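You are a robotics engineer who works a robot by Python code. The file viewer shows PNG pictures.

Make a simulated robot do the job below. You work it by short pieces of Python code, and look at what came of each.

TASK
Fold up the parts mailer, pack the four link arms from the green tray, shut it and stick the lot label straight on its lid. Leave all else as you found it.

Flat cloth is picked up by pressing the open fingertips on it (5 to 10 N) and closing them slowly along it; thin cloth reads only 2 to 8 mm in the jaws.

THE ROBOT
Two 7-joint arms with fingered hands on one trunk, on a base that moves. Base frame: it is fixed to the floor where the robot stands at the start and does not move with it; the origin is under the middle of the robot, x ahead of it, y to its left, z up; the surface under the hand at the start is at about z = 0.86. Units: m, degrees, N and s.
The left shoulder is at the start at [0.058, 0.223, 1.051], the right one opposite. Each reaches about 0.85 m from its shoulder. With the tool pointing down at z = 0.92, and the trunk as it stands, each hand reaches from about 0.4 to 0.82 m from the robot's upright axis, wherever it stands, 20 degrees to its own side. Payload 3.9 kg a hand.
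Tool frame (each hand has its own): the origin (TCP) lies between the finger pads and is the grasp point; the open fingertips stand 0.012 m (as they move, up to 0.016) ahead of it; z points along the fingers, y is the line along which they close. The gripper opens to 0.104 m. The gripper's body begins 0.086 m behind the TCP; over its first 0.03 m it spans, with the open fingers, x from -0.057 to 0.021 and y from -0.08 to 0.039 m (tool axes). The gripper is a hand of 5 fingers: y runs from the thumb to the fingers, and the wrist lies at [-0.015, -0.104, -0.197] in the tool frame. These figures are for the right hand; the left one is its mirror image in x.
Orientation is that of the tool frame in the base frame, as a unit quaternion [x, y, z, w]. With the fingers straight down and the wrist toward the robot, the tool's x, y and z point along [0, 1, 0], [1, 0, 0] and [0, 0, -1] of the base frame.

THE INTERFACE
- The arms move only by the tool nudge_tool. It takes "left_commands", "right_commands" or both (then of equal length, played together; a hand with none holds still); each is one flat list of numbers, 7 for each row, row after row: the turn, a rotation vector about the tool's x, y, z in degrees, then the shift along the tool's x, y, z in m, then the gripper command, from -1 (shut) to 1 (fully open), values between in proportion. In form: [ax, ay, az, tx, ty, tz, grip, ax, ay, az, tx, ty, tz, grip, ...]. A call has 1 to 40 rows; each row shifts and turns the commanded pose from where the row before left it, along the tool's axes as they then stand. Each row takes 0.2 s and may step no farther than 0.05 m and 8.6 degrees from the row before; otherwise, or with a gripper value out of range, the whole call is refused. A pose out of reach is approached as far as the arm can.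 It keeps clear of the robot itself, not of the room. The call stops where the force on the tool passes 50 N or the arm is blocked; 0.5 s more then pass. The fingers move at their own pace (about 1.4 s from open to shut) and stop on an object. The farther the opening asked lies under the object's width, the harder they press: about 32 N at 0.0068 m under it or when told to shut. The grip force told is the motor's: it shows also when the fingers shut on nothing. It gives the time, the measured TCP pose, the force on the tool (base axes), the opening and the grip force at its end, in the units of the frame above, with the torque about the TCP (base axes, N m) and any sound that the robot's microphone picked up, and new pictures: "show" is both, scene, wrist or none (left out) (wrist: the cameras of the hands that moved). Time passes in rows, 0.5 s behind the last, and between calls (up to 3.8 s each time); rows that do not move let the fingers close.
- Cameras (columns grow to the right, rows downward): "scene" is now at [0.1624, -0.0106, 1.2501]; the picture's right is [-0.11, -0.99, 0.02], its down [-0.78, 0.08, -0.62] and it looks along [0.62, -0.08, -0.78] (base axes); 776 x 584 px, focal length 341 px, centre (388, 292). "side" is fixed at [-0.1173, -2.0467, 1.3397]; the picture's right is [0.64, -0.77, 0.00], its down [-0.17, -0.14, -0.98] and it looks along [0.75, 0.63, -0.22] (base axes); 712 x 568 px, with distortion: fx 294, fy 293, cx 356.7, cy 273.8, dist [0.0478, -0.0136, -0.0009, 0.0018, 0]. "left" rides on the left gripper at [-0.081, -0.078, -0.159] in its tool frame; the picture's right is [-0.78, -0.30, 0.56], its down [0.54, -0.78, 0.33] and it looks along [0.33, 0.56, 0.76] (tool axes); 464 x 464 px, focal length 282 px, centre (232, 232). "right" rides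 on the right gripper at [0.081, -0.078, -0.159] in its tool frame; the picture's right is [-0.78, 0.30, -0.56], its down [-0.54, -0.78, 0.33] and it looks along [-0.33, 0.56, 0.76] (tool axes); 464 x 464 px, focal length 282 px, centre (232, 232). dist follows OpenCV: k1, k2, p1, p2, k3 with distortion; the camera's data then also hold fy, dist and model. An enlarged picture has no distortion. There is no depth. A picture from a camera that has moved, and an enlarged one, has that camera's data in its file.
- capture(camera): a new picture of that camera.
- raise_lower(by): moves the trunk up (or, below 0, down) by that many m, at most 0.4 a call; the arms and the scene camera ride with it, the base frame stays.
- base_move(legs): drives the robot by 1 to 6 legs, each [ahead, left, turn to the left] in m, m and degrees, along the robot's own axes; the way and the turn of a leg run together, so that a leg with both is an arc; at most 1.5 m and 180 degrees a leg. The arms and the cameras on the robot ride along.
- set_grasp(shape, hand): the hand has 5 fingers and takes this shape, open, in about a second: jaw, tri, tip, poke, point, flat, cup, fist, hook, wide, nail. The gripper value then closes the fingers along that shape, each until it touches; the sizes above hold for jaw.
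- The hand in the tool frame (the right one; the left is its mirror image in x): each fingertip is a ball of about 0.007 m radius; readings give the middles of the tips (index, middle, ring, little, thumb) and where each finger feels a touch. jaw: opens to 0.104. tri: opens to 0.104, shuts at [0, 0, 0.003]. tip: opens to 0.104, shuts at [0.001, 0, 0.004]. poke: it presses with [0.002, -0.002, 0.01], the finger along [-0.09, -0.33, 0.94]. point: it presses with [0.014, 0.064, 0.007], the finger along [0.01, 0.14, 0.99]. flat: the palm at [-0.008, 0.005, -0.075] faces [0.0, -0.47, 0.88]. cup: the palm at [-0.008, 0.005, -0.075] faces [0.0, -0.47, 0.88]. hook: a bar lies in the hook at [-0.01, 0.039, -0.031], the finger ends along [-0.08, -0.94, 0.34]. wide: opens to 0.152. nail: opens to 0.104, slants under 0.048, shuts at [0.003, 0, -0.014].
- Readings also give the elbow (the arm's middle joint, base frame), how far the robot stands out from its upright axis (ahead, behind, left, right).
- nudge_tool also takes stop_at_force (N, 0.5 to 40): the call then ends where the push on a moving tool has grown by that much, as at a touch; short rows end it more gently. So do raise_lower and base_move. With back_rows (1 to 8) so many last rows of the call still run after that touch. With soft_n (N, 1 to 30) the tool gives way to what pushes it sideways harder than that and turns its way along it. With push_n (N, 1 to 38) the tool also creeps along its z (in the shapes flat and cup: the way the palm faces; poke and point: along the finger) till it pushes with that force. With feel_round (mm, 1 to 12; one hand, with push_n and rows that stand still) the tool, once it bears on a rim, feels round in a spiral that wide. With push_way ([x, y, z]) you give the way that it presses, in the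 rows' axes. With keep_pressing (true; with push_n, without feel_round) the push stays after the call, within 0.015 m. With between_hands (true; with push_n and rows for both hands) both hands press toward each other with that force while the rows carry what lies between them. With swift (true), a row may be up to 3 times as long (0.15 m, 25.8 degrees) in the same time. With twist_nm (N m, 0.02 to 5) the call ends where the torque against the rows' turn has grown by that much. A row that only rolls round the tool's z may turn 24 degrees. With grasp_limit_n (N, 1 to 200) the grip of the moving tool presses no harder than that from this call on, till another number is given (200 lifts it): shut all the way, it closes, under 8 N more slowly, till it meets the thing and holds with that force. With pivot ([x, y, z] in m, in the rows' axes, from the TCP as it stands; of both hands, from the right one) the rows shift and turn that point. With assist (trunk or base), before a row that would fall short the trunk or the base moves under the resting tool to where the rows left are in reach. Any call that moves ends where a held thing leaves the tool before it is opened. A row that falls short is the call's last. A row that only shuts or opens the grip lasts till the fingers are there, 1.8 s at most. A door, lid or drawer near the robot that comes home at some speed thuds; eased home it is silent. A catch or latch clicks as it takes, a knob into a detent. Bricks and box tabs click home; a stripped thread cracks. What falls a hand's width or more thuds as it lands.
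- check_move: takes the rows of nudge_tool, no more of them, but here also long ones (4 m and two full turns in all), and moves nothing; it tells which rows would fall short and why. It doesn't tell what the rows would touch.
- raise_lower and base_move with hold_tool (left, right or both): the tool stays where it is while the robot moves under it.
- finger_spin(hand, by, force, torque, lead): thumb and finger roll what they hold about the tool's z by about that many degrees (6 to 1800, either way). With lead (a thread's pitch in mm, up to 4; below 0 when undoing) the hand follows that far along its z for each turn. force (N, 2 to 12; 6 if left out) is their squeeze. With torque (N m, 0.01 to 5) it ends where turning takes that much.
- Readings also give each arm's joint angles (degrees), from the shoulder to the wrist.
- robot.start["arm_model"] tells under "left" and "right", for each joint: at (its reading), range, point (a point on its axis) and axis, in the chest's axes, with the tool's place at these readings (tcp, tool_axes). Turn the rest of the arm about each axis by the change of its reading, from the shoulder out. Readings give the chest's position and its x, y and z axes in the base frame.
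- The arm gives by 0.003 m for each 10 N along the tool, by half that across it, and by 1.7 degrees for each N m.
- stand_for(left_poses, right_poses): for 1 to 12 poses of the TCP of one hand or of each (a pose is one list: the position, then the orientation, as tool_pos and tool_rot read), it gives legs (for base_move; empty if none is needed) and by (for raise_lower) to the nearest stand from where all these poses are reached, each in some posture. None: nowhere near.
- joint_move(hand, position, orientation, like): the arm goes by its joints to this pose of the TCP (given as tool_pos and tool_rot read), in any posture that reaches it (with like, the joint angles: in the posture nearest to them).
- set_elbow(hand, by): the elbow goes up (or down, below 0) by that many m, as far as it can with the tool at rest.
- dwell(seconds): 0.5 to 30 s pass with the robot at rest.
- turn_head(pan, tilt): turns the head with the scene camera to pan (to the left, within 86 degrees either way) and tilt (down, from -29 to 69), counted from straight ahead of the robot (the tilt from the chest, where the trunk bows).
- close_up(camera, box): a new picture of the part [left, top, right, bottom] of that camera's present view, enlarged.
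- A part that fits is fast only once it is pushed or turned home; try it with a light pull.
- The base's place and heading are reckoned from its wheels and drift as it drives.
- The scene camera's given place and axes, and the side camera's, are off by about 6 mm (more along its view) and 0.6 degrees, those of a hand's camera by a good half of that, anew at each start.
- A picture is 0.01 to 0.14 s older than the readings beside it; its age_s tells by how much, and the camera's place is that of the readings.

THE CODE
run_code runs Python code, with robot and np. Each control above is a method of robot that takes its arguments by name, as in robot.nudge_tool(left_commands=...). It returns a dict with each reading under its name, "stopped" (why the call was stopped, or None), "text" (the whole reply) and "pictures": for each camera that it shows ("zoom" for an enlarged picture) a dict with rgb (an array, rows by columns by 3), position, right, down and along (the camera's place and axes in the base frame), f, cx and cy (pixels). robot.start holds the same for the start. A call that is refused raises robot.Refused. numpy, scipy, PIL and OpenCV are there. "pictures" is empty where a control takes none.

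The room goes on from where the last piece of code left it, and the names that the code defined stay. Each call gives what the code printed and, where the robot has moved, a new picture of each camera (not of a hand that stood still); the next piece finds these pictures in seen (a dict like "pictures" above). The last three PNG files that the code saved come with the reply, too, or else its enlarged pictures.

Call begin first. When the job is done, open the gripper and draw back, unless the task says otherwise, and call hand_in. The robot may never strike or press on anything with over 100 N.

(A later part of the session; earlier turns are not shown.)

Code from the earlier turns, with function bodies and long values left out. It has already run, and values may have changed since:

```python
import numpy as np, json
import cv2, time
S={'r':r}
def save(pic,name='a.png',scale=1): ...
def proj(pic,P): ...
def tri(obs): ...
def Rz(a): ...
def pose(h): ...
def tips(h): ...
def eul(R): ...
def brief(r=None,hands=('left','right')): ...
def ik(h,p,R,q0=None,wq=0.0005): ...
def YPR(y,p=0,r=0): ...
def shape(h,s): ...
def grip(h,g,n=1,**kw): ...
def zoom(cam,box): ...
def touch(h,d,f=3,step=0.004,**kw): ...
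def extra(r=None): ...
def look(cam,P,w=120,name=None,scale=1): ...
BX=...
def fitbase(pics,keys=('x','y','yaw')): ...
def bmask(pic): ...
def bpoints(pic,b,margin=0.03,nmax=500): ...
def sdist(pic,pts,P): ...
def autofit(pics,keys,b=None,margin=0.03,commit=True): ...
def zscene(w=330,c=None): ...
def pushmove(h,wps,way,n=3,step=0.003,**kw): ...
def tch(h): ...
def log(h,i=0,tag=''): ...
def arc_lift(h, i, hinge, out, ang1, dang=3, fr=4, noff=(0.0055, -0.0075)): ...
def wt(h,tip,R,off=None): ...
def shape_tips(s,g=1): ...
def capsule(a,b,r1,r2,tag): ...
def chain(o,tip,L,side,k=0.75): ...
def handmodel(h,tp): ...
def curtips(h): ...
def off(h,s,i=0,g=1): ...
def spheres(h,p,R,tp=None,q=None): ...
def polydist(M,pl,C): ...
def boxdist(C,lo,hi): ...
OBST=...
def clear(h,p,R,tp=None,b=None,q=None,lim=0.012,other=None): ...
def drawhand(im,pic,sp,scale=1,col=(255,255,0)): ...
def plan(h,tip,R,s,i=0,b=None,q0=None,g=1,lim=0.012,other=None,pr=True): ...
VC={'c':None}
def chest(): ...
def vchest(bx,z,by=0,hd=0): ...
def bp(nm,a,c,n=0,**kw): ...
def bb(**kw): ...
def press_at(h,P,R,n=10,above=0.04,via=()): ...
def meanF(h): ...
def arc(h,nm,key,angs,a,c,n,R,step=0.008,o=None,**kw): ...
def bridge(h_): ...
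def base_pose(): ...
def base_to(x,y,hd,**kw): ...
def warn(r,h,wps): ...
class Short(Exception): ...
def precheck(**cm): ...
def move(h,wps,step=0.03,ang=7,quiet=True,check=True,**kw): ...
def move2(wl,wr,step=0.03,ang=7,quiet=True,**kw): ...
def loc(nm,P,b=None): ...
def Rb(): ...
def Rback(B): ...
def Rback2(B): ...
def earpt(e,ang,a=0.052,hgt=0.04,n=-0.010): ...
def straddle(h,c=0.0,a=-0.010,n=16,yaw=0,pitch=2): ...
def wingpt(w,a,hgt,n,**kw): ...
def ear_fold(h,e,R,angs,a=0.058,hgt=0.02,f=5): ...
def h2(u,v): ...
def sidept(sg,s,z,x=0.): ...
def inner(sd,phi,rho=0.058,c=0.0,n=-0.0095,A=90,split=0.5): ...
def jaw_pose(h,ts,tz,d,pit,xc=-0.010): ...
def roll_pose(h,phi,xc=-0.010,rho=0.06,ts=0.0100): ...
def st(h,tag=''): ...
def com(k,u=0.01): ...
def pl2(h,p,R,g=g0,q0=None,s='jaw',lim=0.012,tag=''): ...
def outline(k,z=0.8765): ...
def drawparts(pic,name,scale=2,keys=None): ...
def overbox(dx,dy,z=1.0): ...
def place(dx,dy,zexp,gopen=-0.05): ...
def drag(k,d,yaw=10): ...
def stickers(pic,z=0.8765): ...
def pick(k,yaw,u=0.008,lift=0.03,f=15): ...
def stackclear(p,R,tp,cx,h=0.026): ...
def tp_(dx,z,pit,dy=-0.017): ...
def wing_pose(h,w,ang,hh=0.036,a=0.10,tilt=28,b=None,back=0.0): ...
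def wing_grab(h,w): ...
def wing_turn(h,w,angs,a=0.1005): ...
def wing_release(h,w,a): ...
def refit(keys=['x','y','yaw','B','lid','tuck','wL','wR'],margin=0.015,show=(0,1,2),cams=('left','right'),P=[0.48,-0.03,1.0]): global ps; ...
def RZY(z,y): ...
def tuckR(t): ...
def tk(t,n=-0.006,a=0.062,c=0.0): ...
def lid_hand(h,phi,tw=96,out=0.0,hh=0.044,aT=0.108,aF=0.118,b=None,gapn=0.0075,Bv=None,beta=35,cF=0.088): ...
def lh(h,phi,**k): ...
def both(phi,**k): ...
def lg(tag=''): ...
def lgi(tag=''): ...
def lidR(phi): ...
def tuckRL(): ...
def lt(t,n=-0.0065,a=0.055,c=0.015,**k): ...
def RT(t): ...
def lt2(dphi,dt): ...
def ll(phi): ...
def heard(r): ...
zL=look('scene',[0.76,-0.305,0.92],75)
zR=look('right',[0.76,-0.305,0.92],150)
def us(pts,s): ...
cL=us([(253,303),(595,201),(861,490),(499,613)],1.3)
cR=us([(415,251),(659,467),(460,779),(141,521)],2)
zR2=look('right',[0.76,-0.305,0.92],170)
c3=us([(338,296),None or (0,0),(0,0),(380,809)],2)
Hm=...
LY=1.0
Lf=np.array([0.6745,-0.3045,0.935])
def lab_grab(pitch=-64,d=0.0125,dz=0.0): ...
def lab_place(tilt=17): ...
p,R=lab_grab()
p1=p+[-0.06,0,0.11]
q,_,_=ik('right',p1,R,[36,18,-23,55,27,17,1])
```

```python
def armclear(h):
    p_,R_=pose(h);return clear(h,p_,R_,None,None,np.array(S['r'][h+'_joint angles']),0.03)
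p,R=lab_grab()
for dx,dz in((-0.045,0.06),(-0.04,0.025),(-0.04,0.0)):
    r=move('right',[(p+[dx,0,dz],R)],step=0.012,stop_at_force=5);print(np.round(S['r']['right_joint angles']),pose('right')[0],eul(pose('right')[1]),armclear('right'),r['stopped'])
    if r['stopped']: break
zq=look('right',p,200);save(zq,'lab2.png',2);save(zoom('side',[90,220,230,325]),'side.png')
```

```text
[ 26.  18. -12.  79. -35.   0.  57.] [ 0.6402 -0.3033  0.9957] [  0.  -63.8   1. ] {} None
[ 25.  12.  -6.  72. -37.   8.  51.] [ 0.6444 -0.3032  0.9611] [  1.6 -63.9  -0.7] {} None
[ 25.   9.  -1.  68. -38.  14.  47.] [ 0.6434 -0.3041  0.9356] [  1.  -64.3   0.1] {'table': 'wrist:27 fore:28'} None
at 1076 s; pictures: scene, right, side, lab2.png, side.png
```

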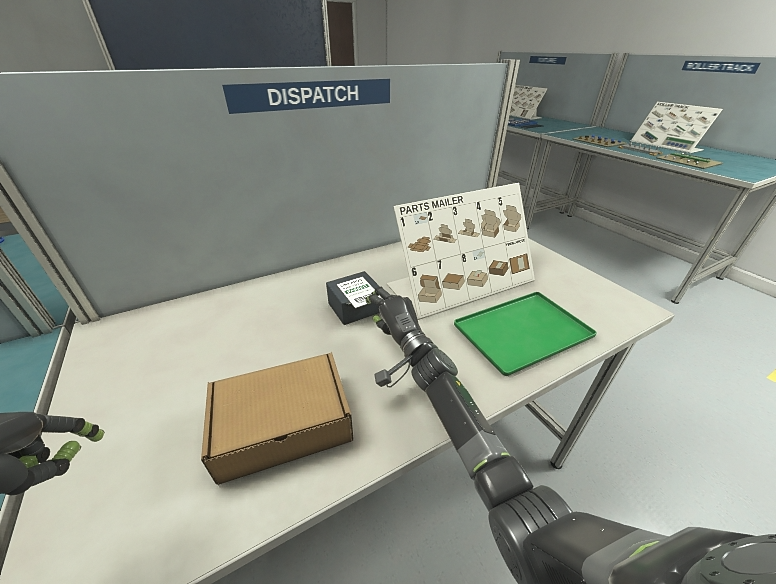

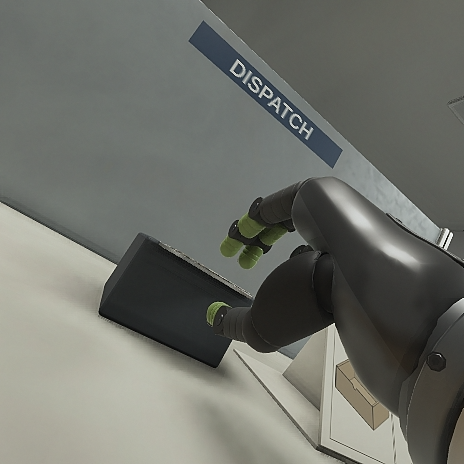

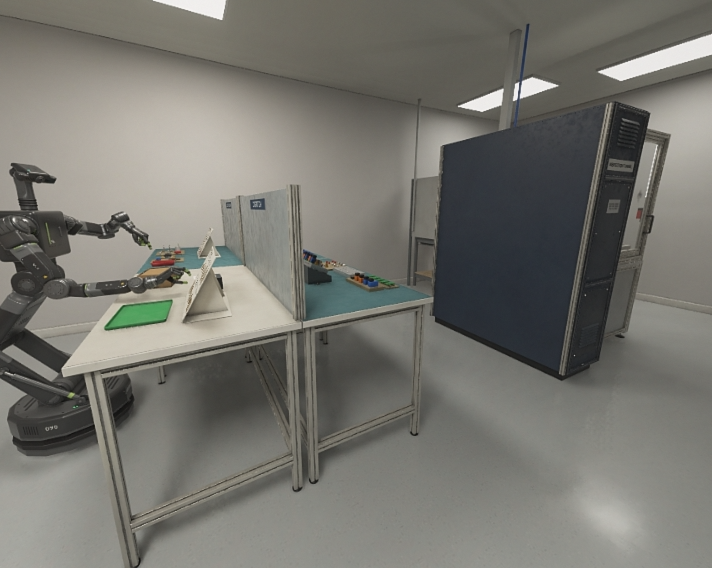

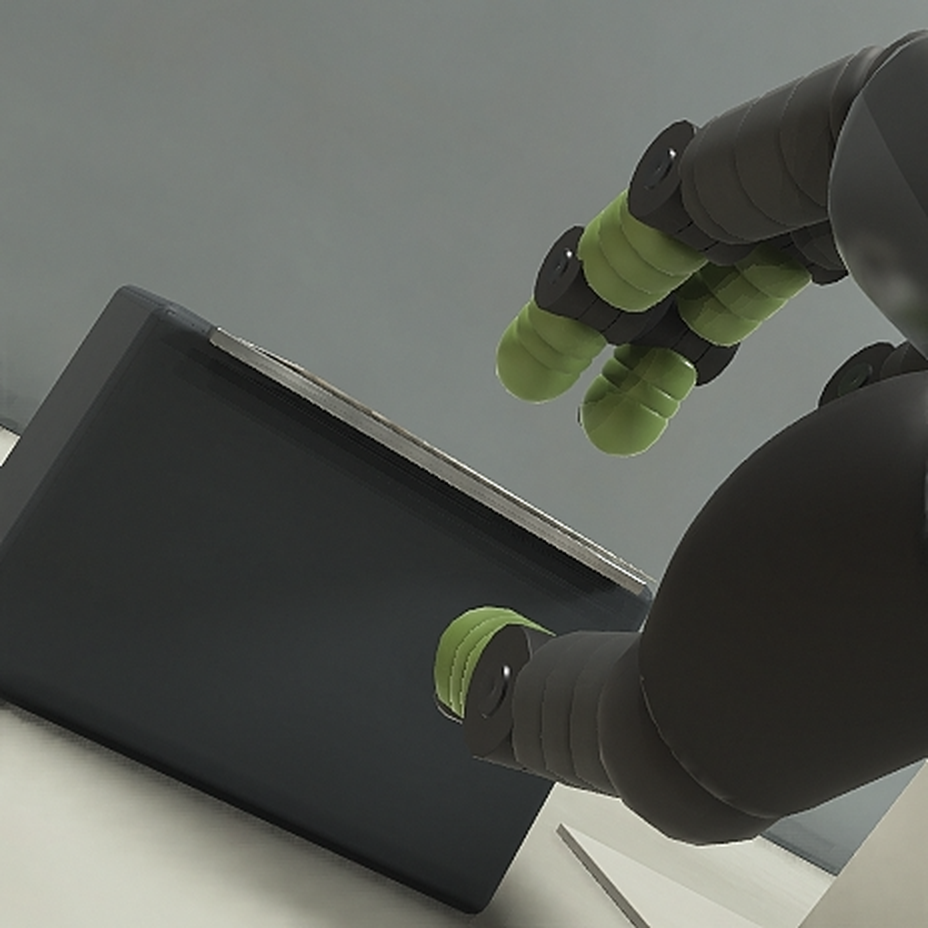

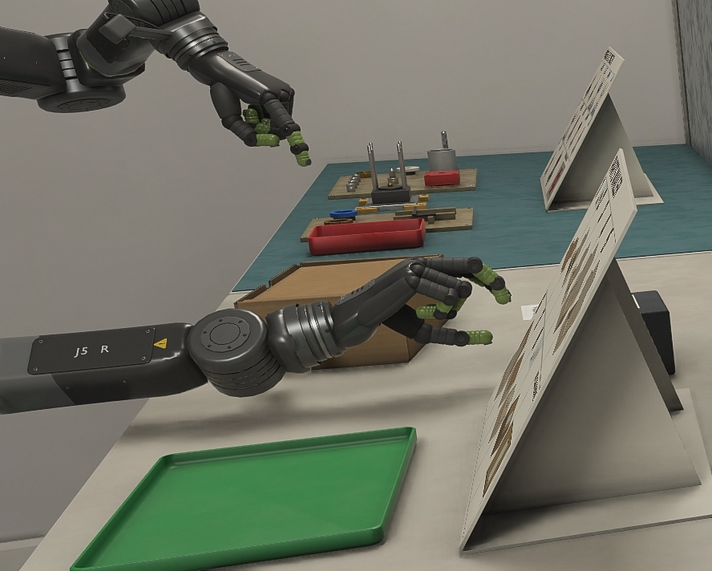

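```python
print(zq['position'],proj(zq,np.array([[0.6735,-0.2663,0.935],[0.676,-0.3429,0.935],[0.6976,-0.2537,0.9336]]))*2)
print(np.round(S['r']['right_fingertips'],4))
r=move('right',[(p+[-0.015,0,0],R,-0.55)],step=0.01,stop_at_force=3);r=move('right',[(p,R)],step=0.004,stop_at_force=3);log('right',4,'in');print(tips('right'))
zq=look('right',p,130);save(zq,'lab2.png',2);save(look('scene',p,70),'lab1.png')
```

```text
[ 0.4602 -0.225   0.9313] [[295.0347 370.5966]
 [649.032  582.945 ]
 [206.3908 329.6775]]
[[ 0.0088  0.0243  0.0042]
 [-0.0087  0.0237  0.0034]
 [-0.0249 -0.0067 -0.0547]
 [-0.0369 -0.0089 -0.0615]
 [-0.0002 -0.0236  0.0028]]
in right tip [ 0.6759 -0.3064  0.9183] F [-0.   0.9 -0.4]  
[[ 0.6929 -0.2974  0.9517]
 [ 0.6936 -0.3133  0.9533]
 [ 0.63   -0.3309  0.9548]
 [ 0.6237 -0.3421  0.9564]
 [ 0.6759 -0.3064  0.9183]]
at 1078 s; pictures: scene, right, side, lab2.png, lab1.png
```

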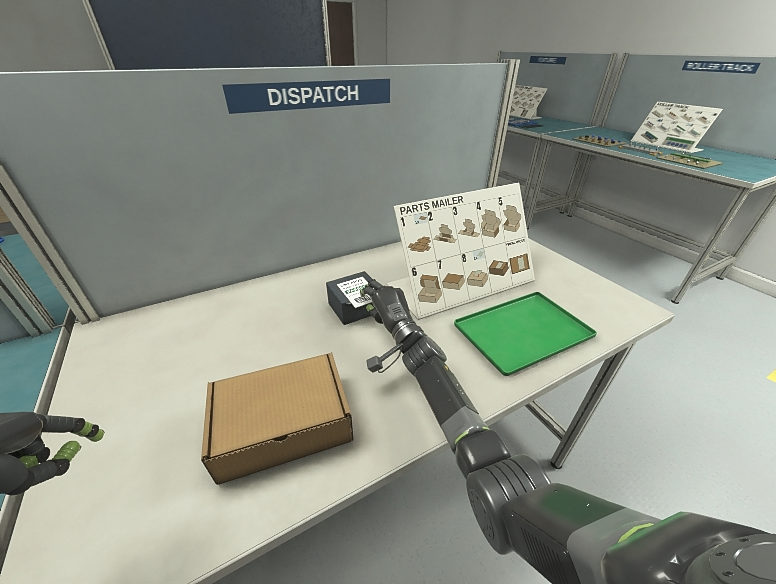

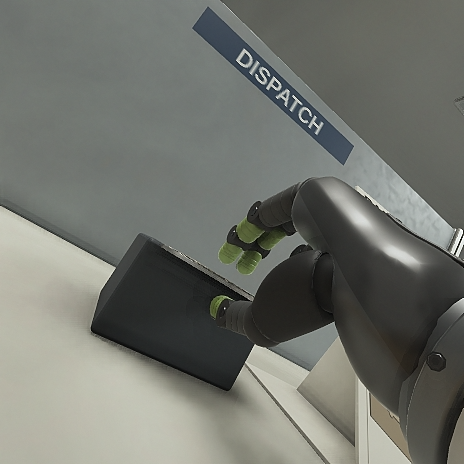

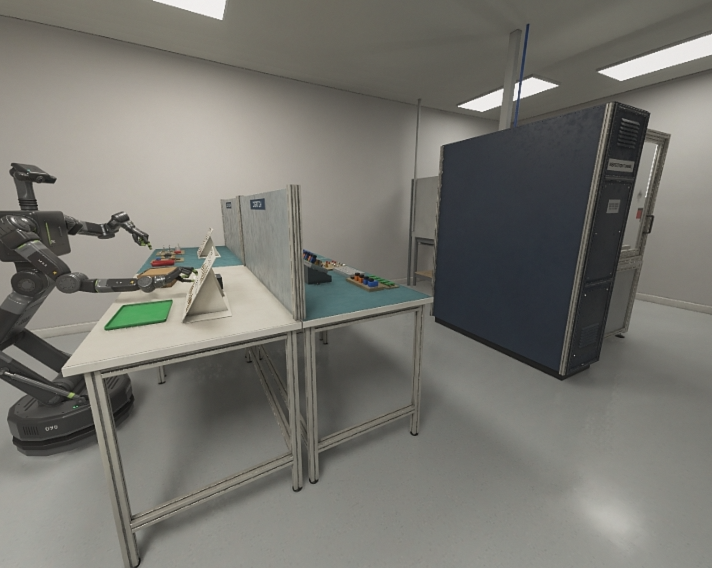

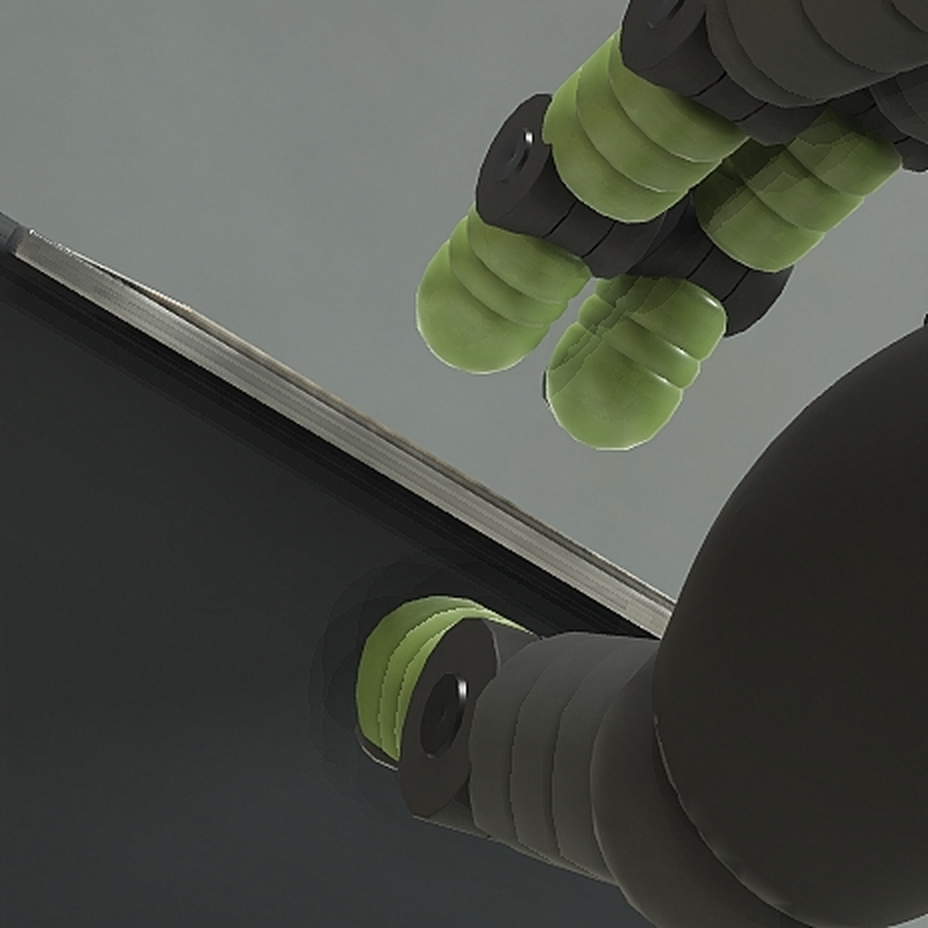

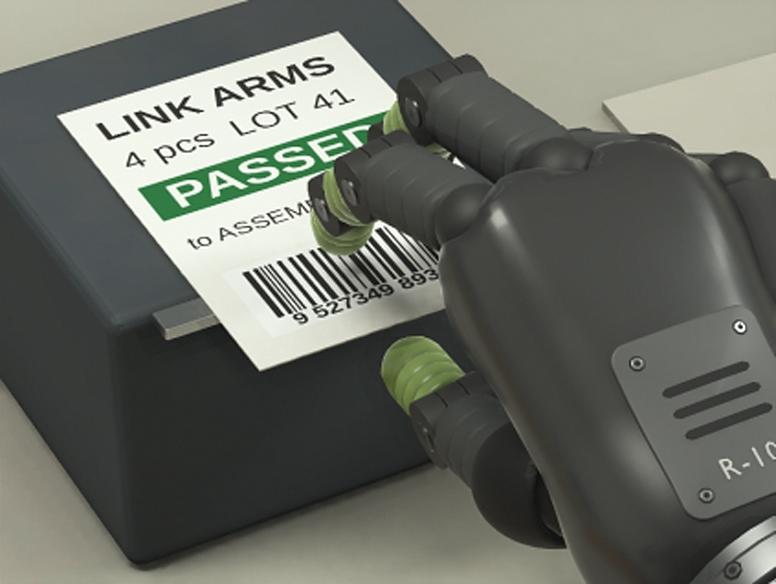

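```python
move('right',[(p+[0.002,0,0.0],R)],step=0.002)
grip('right',-0.8,1,grasp_limit_n=8);r=grip('right',-1,1,grasp_limit_n=8);r=grip('right',-1,3);log('right',4,'pinch');brief(r,('right',));extra(r);print(tips('right')[[0,1,4]])
save(look('right',p,130),'lab2.png',2)
r=touch('right',[-0.002,0,0.006],4,step=0.0015);log('right',4,'lift');extra(r)
save(look('right',p,200),'lab3.png',2);save(look('scene',p+[0.04,0,0],90),'lab1.png')
```

```text
pinch right tip [ 0.6855 -0.3011  0.9287] F [ 1.6 -1.4  3. ]  c0:[-0.1 -0.2 -4.5] c1:[ 3.4  2.7 -6.5] c4:[-6.1 -1.7  5.6] 
t 1082.6 stopped: None
  right p [ 0.6872 -0.3021  0.9364] ypr [  1.6 -63.9  -0.6] F [ 1.6 -1.4  3. ] T [ 0.02 -0.13 -0.02] w 0.0009 ff 7.7 J [ 34   6   1  54 -38  19  43]
  > left_mean force: [0.05, 0.05, 0.03]
  > right_mean force: [1.57, -1.81, 2.92]
  > right_touch: [[0.0085, 0.0019, 0.0061], [-0.0065, 0.003, 0.0095], -, -, [-0.0005, -0.0053, -0.0061]]
[[ 0.6934 -0.2932  0.9399]
 [ 0.6938 -0.3111  0.9414]
 [ 0.6855 -0.3011  0.9287]]
lift right tip [ 0.6822 -0.3011  0.934 ] F [ 1.6 -0.9  1.4]  c0:[-0.9 -0.8 -4.9] c1:[ 2.8  0.9 -5. ] c4:[-3.5 -1.2  5.5] 
  > right_touch: [[0.0079, 0.0012, 0.0055], [-0.0071, 0.0026, 0.0076], -, -, [-0.0001, -0.0042, -0.0037]]
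at 1084 s; pictures: scene, right, side, lab2.png, lab3.png, lab1.png
```

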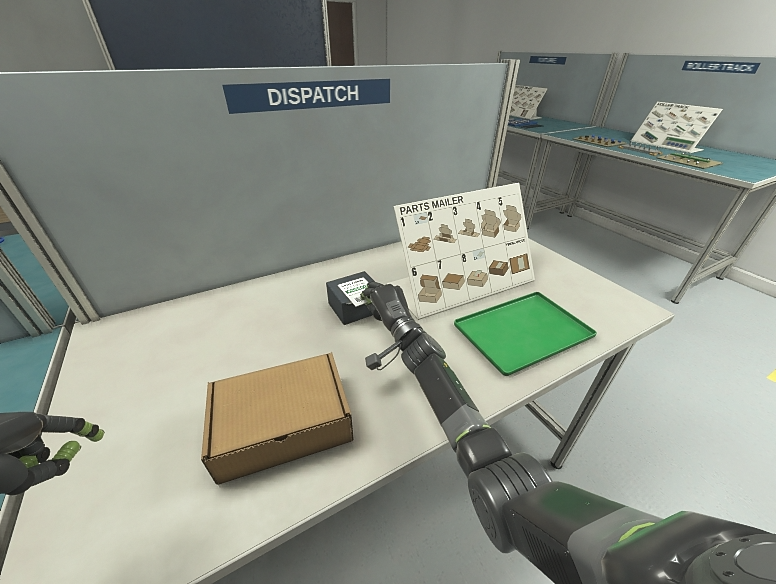

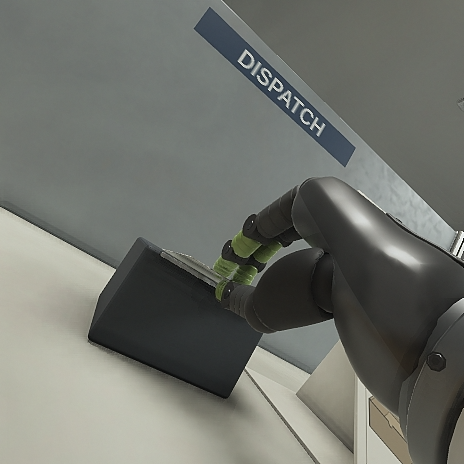

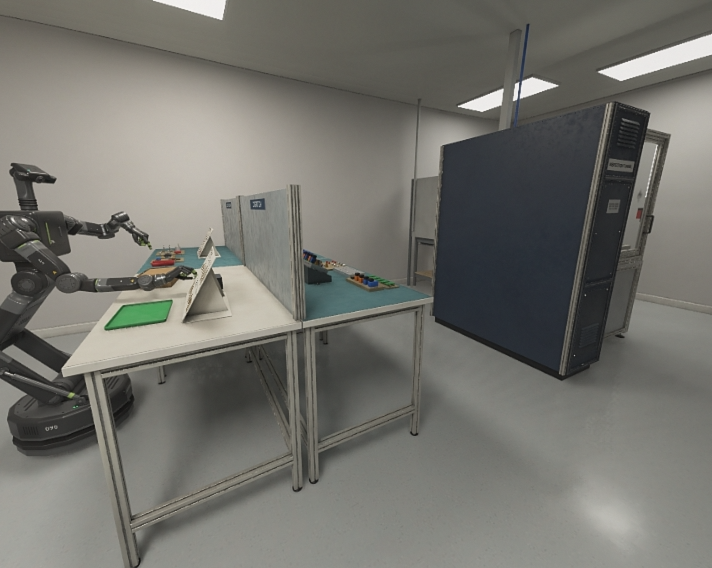

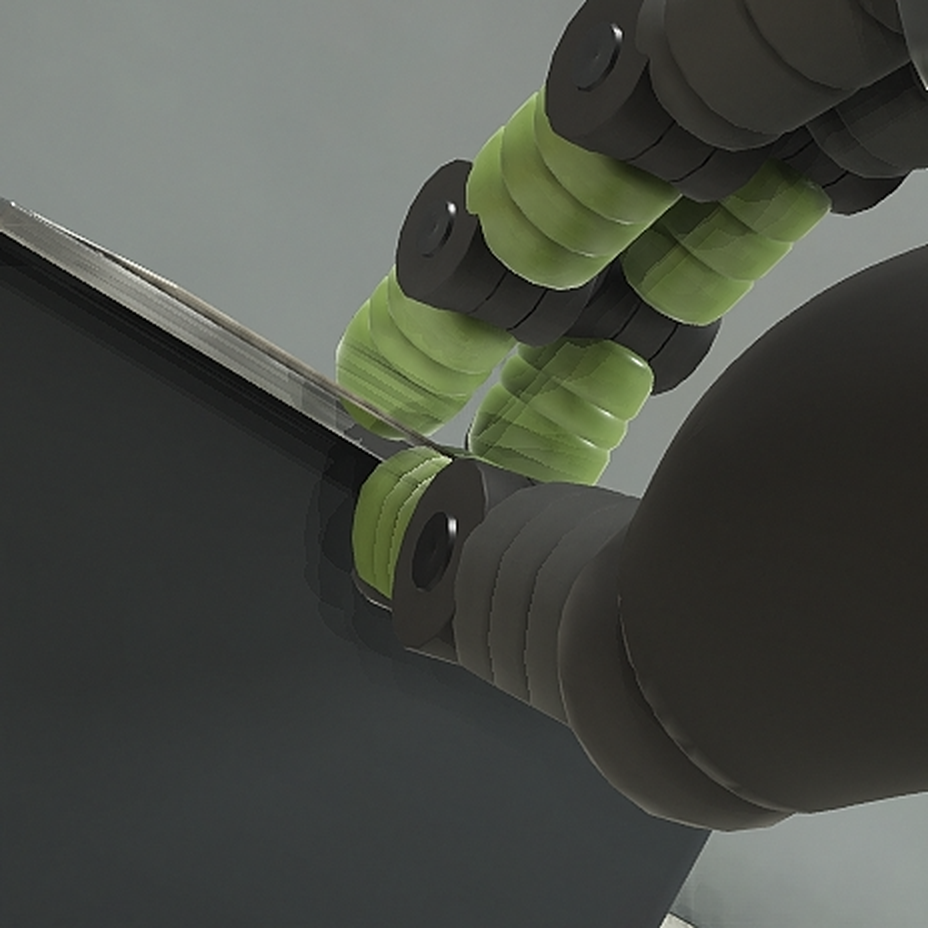

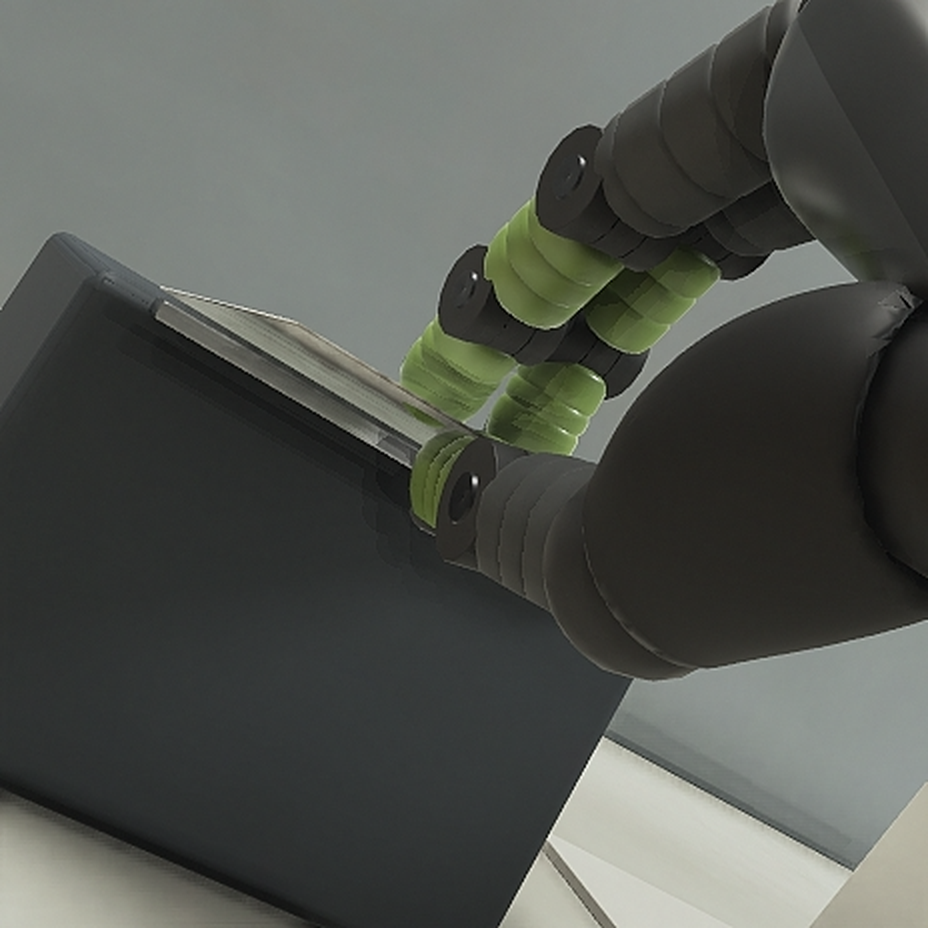

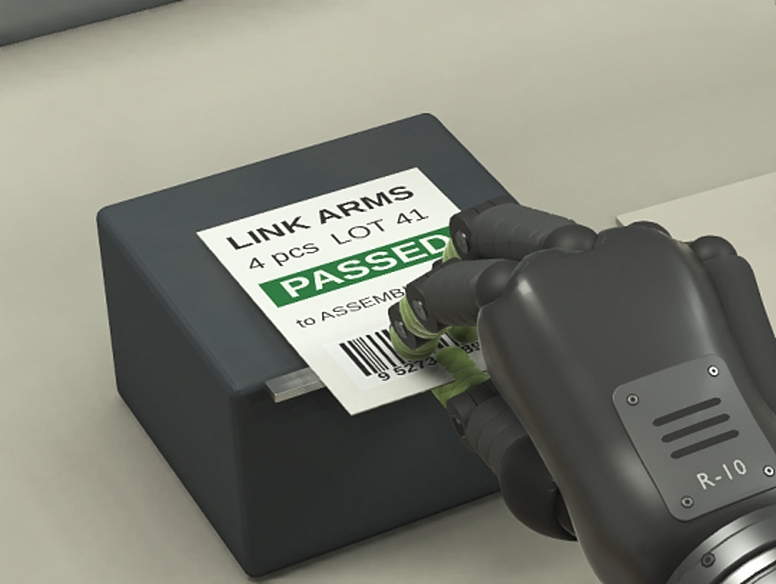

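```python
r=touch('right',[-0.003,0,0.014],4,step=0.002);log('right',4,'lift');heard(r)
save(look('right',pose('right')[0]+[0.03,0,0],200),'lab2.png',2)
r=touch('right',[-0.005,0,0.025],4,step=0.003);log('right',4,'lift');heard(r)
save(look('right',pose('right')[0]+[0.03,0,0],220),'lab3.png',2);save(look('scene',pose('right')[0]+[0.04,0,0],100),'lab1.png')
```

```text
lift right tip [ 0.6809 -0.304   0.9475] F [-0.6  0.3  0.2]  c0:[-1.4 -0.5 -4.7] c1:[-1.   0.5 -6.2] c4:[1.2 0.4 6. ] 
lift right tip [ 0.6763 -0.3028  0.9745] F [ 0.7 -0.4 -0.4]  c0:[-3.7 -0.1 -4.4] c1:[-1.8 -0.3 -3.9] c4:[2.5 0.3 4.7]
at 1088 s; pictures: scene, right, side, lab2.png, lab3.png, lab1.png
```

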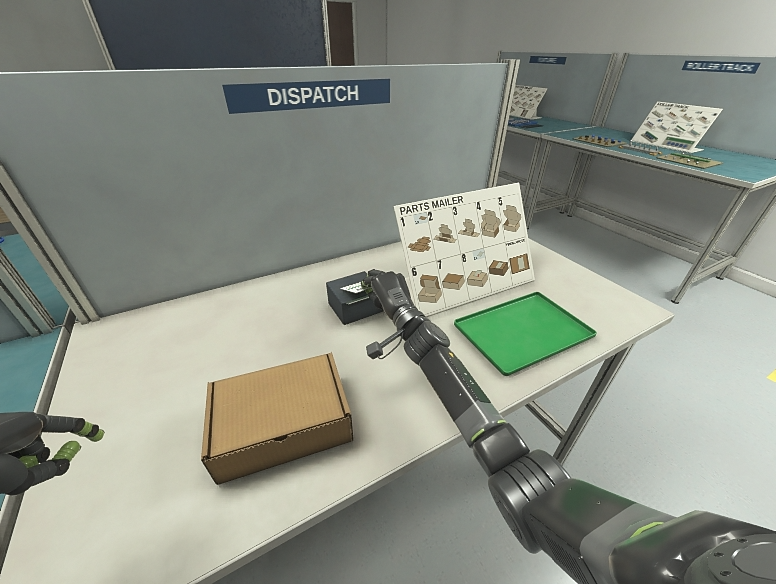

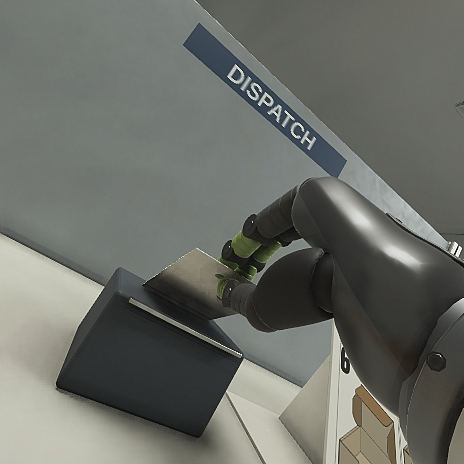

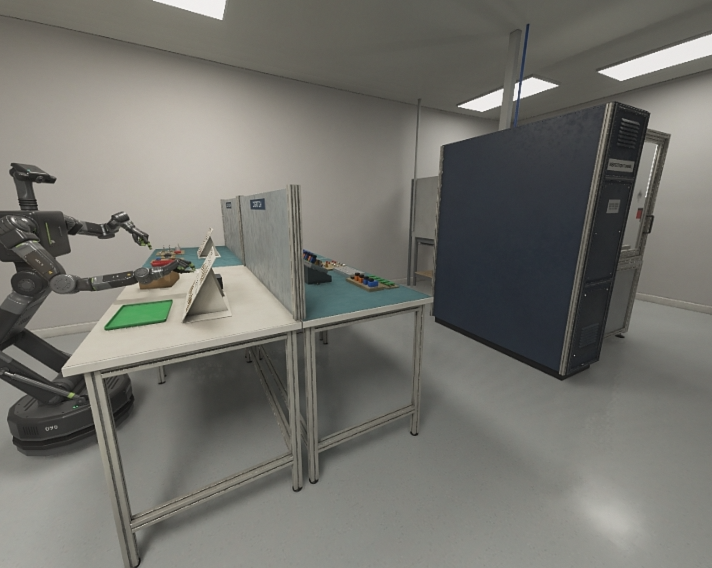

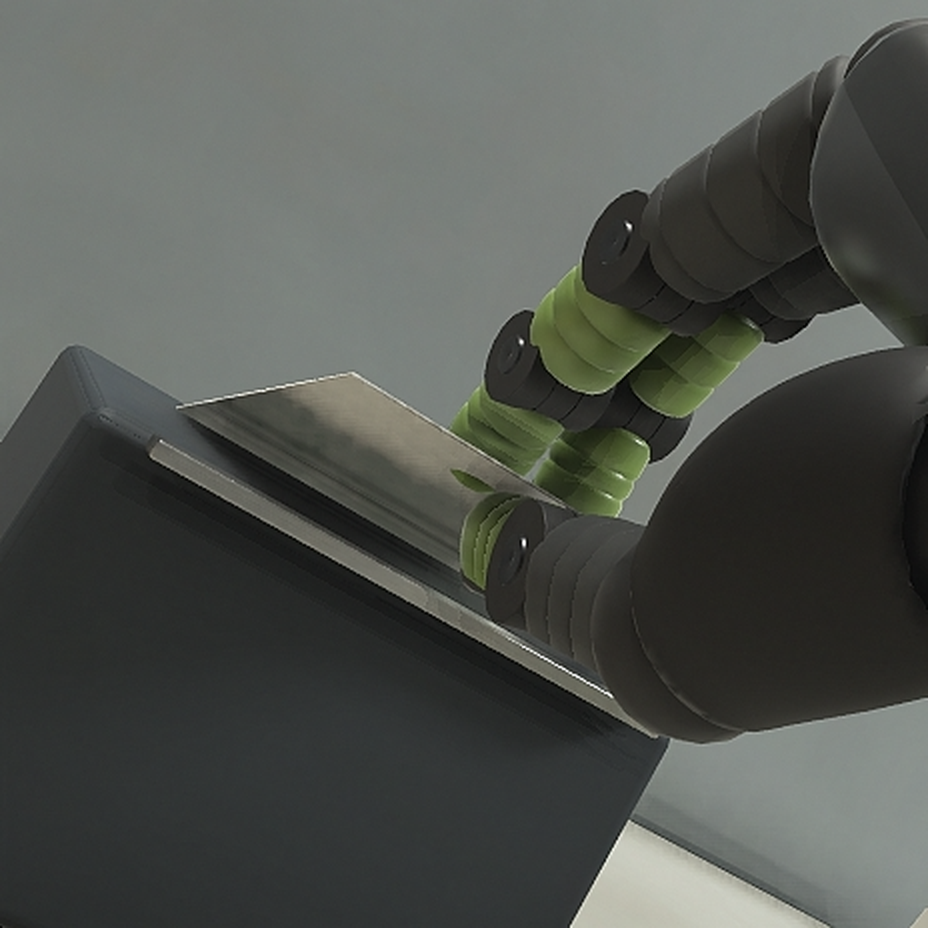

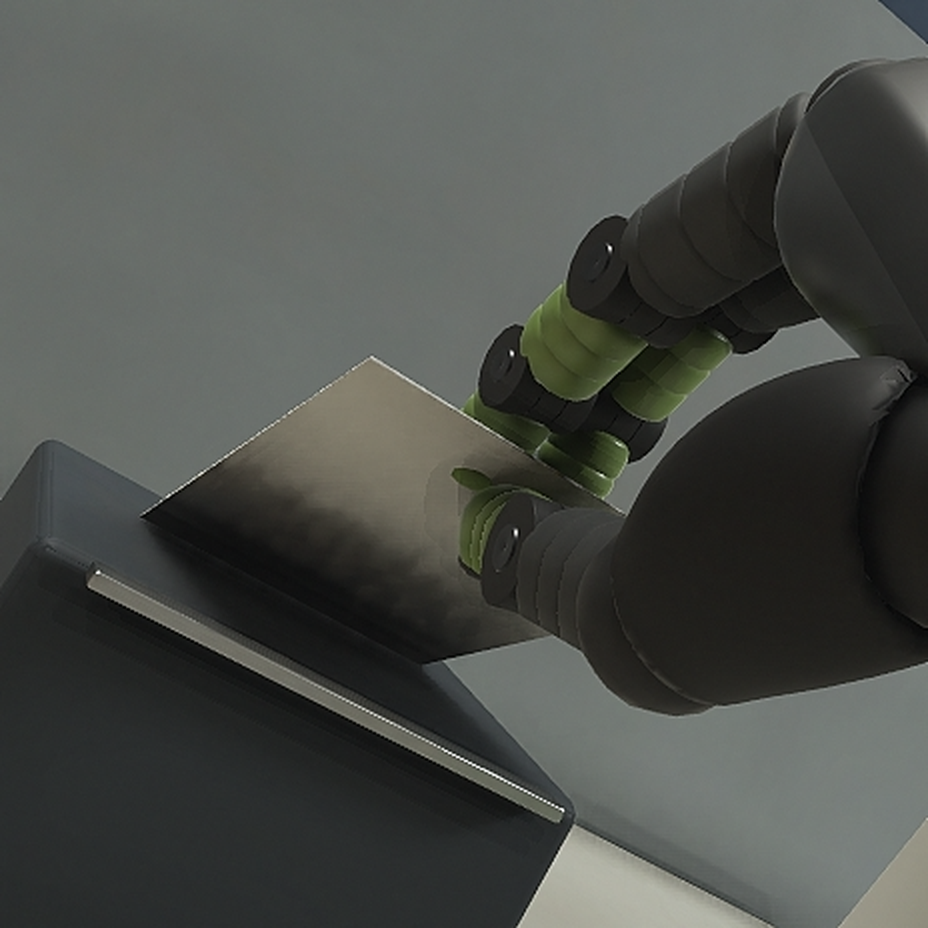

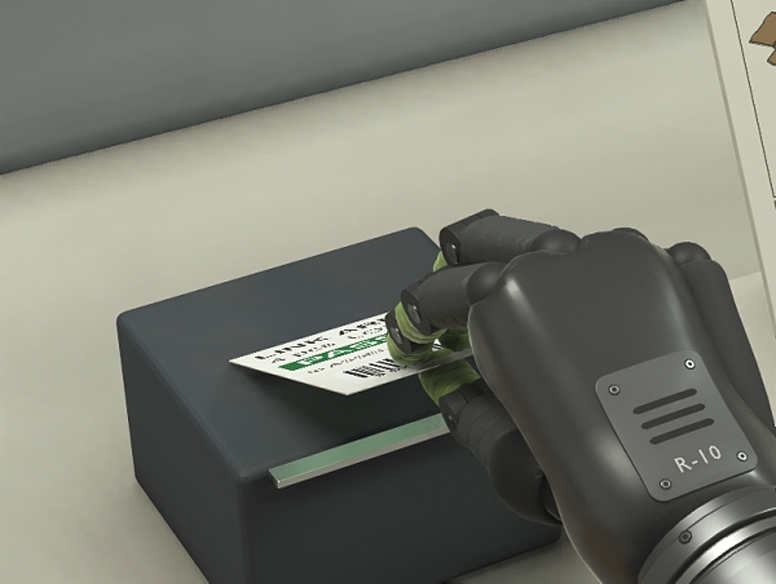

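```python
r=touch('right',[-0.008,0,0.03],4,step=0.004);log('right',4,'lift');heard(r)
save(look('right',pose('right')[0]+[0.03,0,-0.01],240),'lab2.png',2)
p0,R0=pose('right');r=move('right',[(p0+[-0.03,0,0.04],YPR(1,-72))],step=0.006,ang=1.5);log('right',4,'lift');heard(r)
zr=look('right',pose('right')[0]+[0.03,0,-0.01],240);save(zr,'lab3.png',2);zs=look('scene',pose('right')[0]+[0.04,0,0],100);save(zs,'lab1.png',1.3);print(np.round(S['r']['right_fingertips'],4))
```

```text
lift right tip [ 0.667  -0.3038  1.0038] F [0.2 0.1 0.1]  c0:[-2.9 -0.3 -4.3] c1:[-3.  -0.1 -6.1] c4:[1.4 0.3 5.9] 
lift right tip [ 0.6374 -0.3036  1.0448] F [-0.3  0.2  0. ]  c0:[-2.9  0.6 -4.8] c1:[-2.5  0.5 -5.9] c4:[1.2 0.2 5.1] 
[[ 0.008   0.0053  0.0044]
 [-0.0079  0.0063  0.0032]
 [-0.0252 -0.0034 -0.0651]
 [-0.0369 -0.005  -0.0704]
 [ 0.0003 -0.0057  0.0025]]
at 1093 s; pictures: scene, right, side, lab2.png, lab3.png, lab1.png
```

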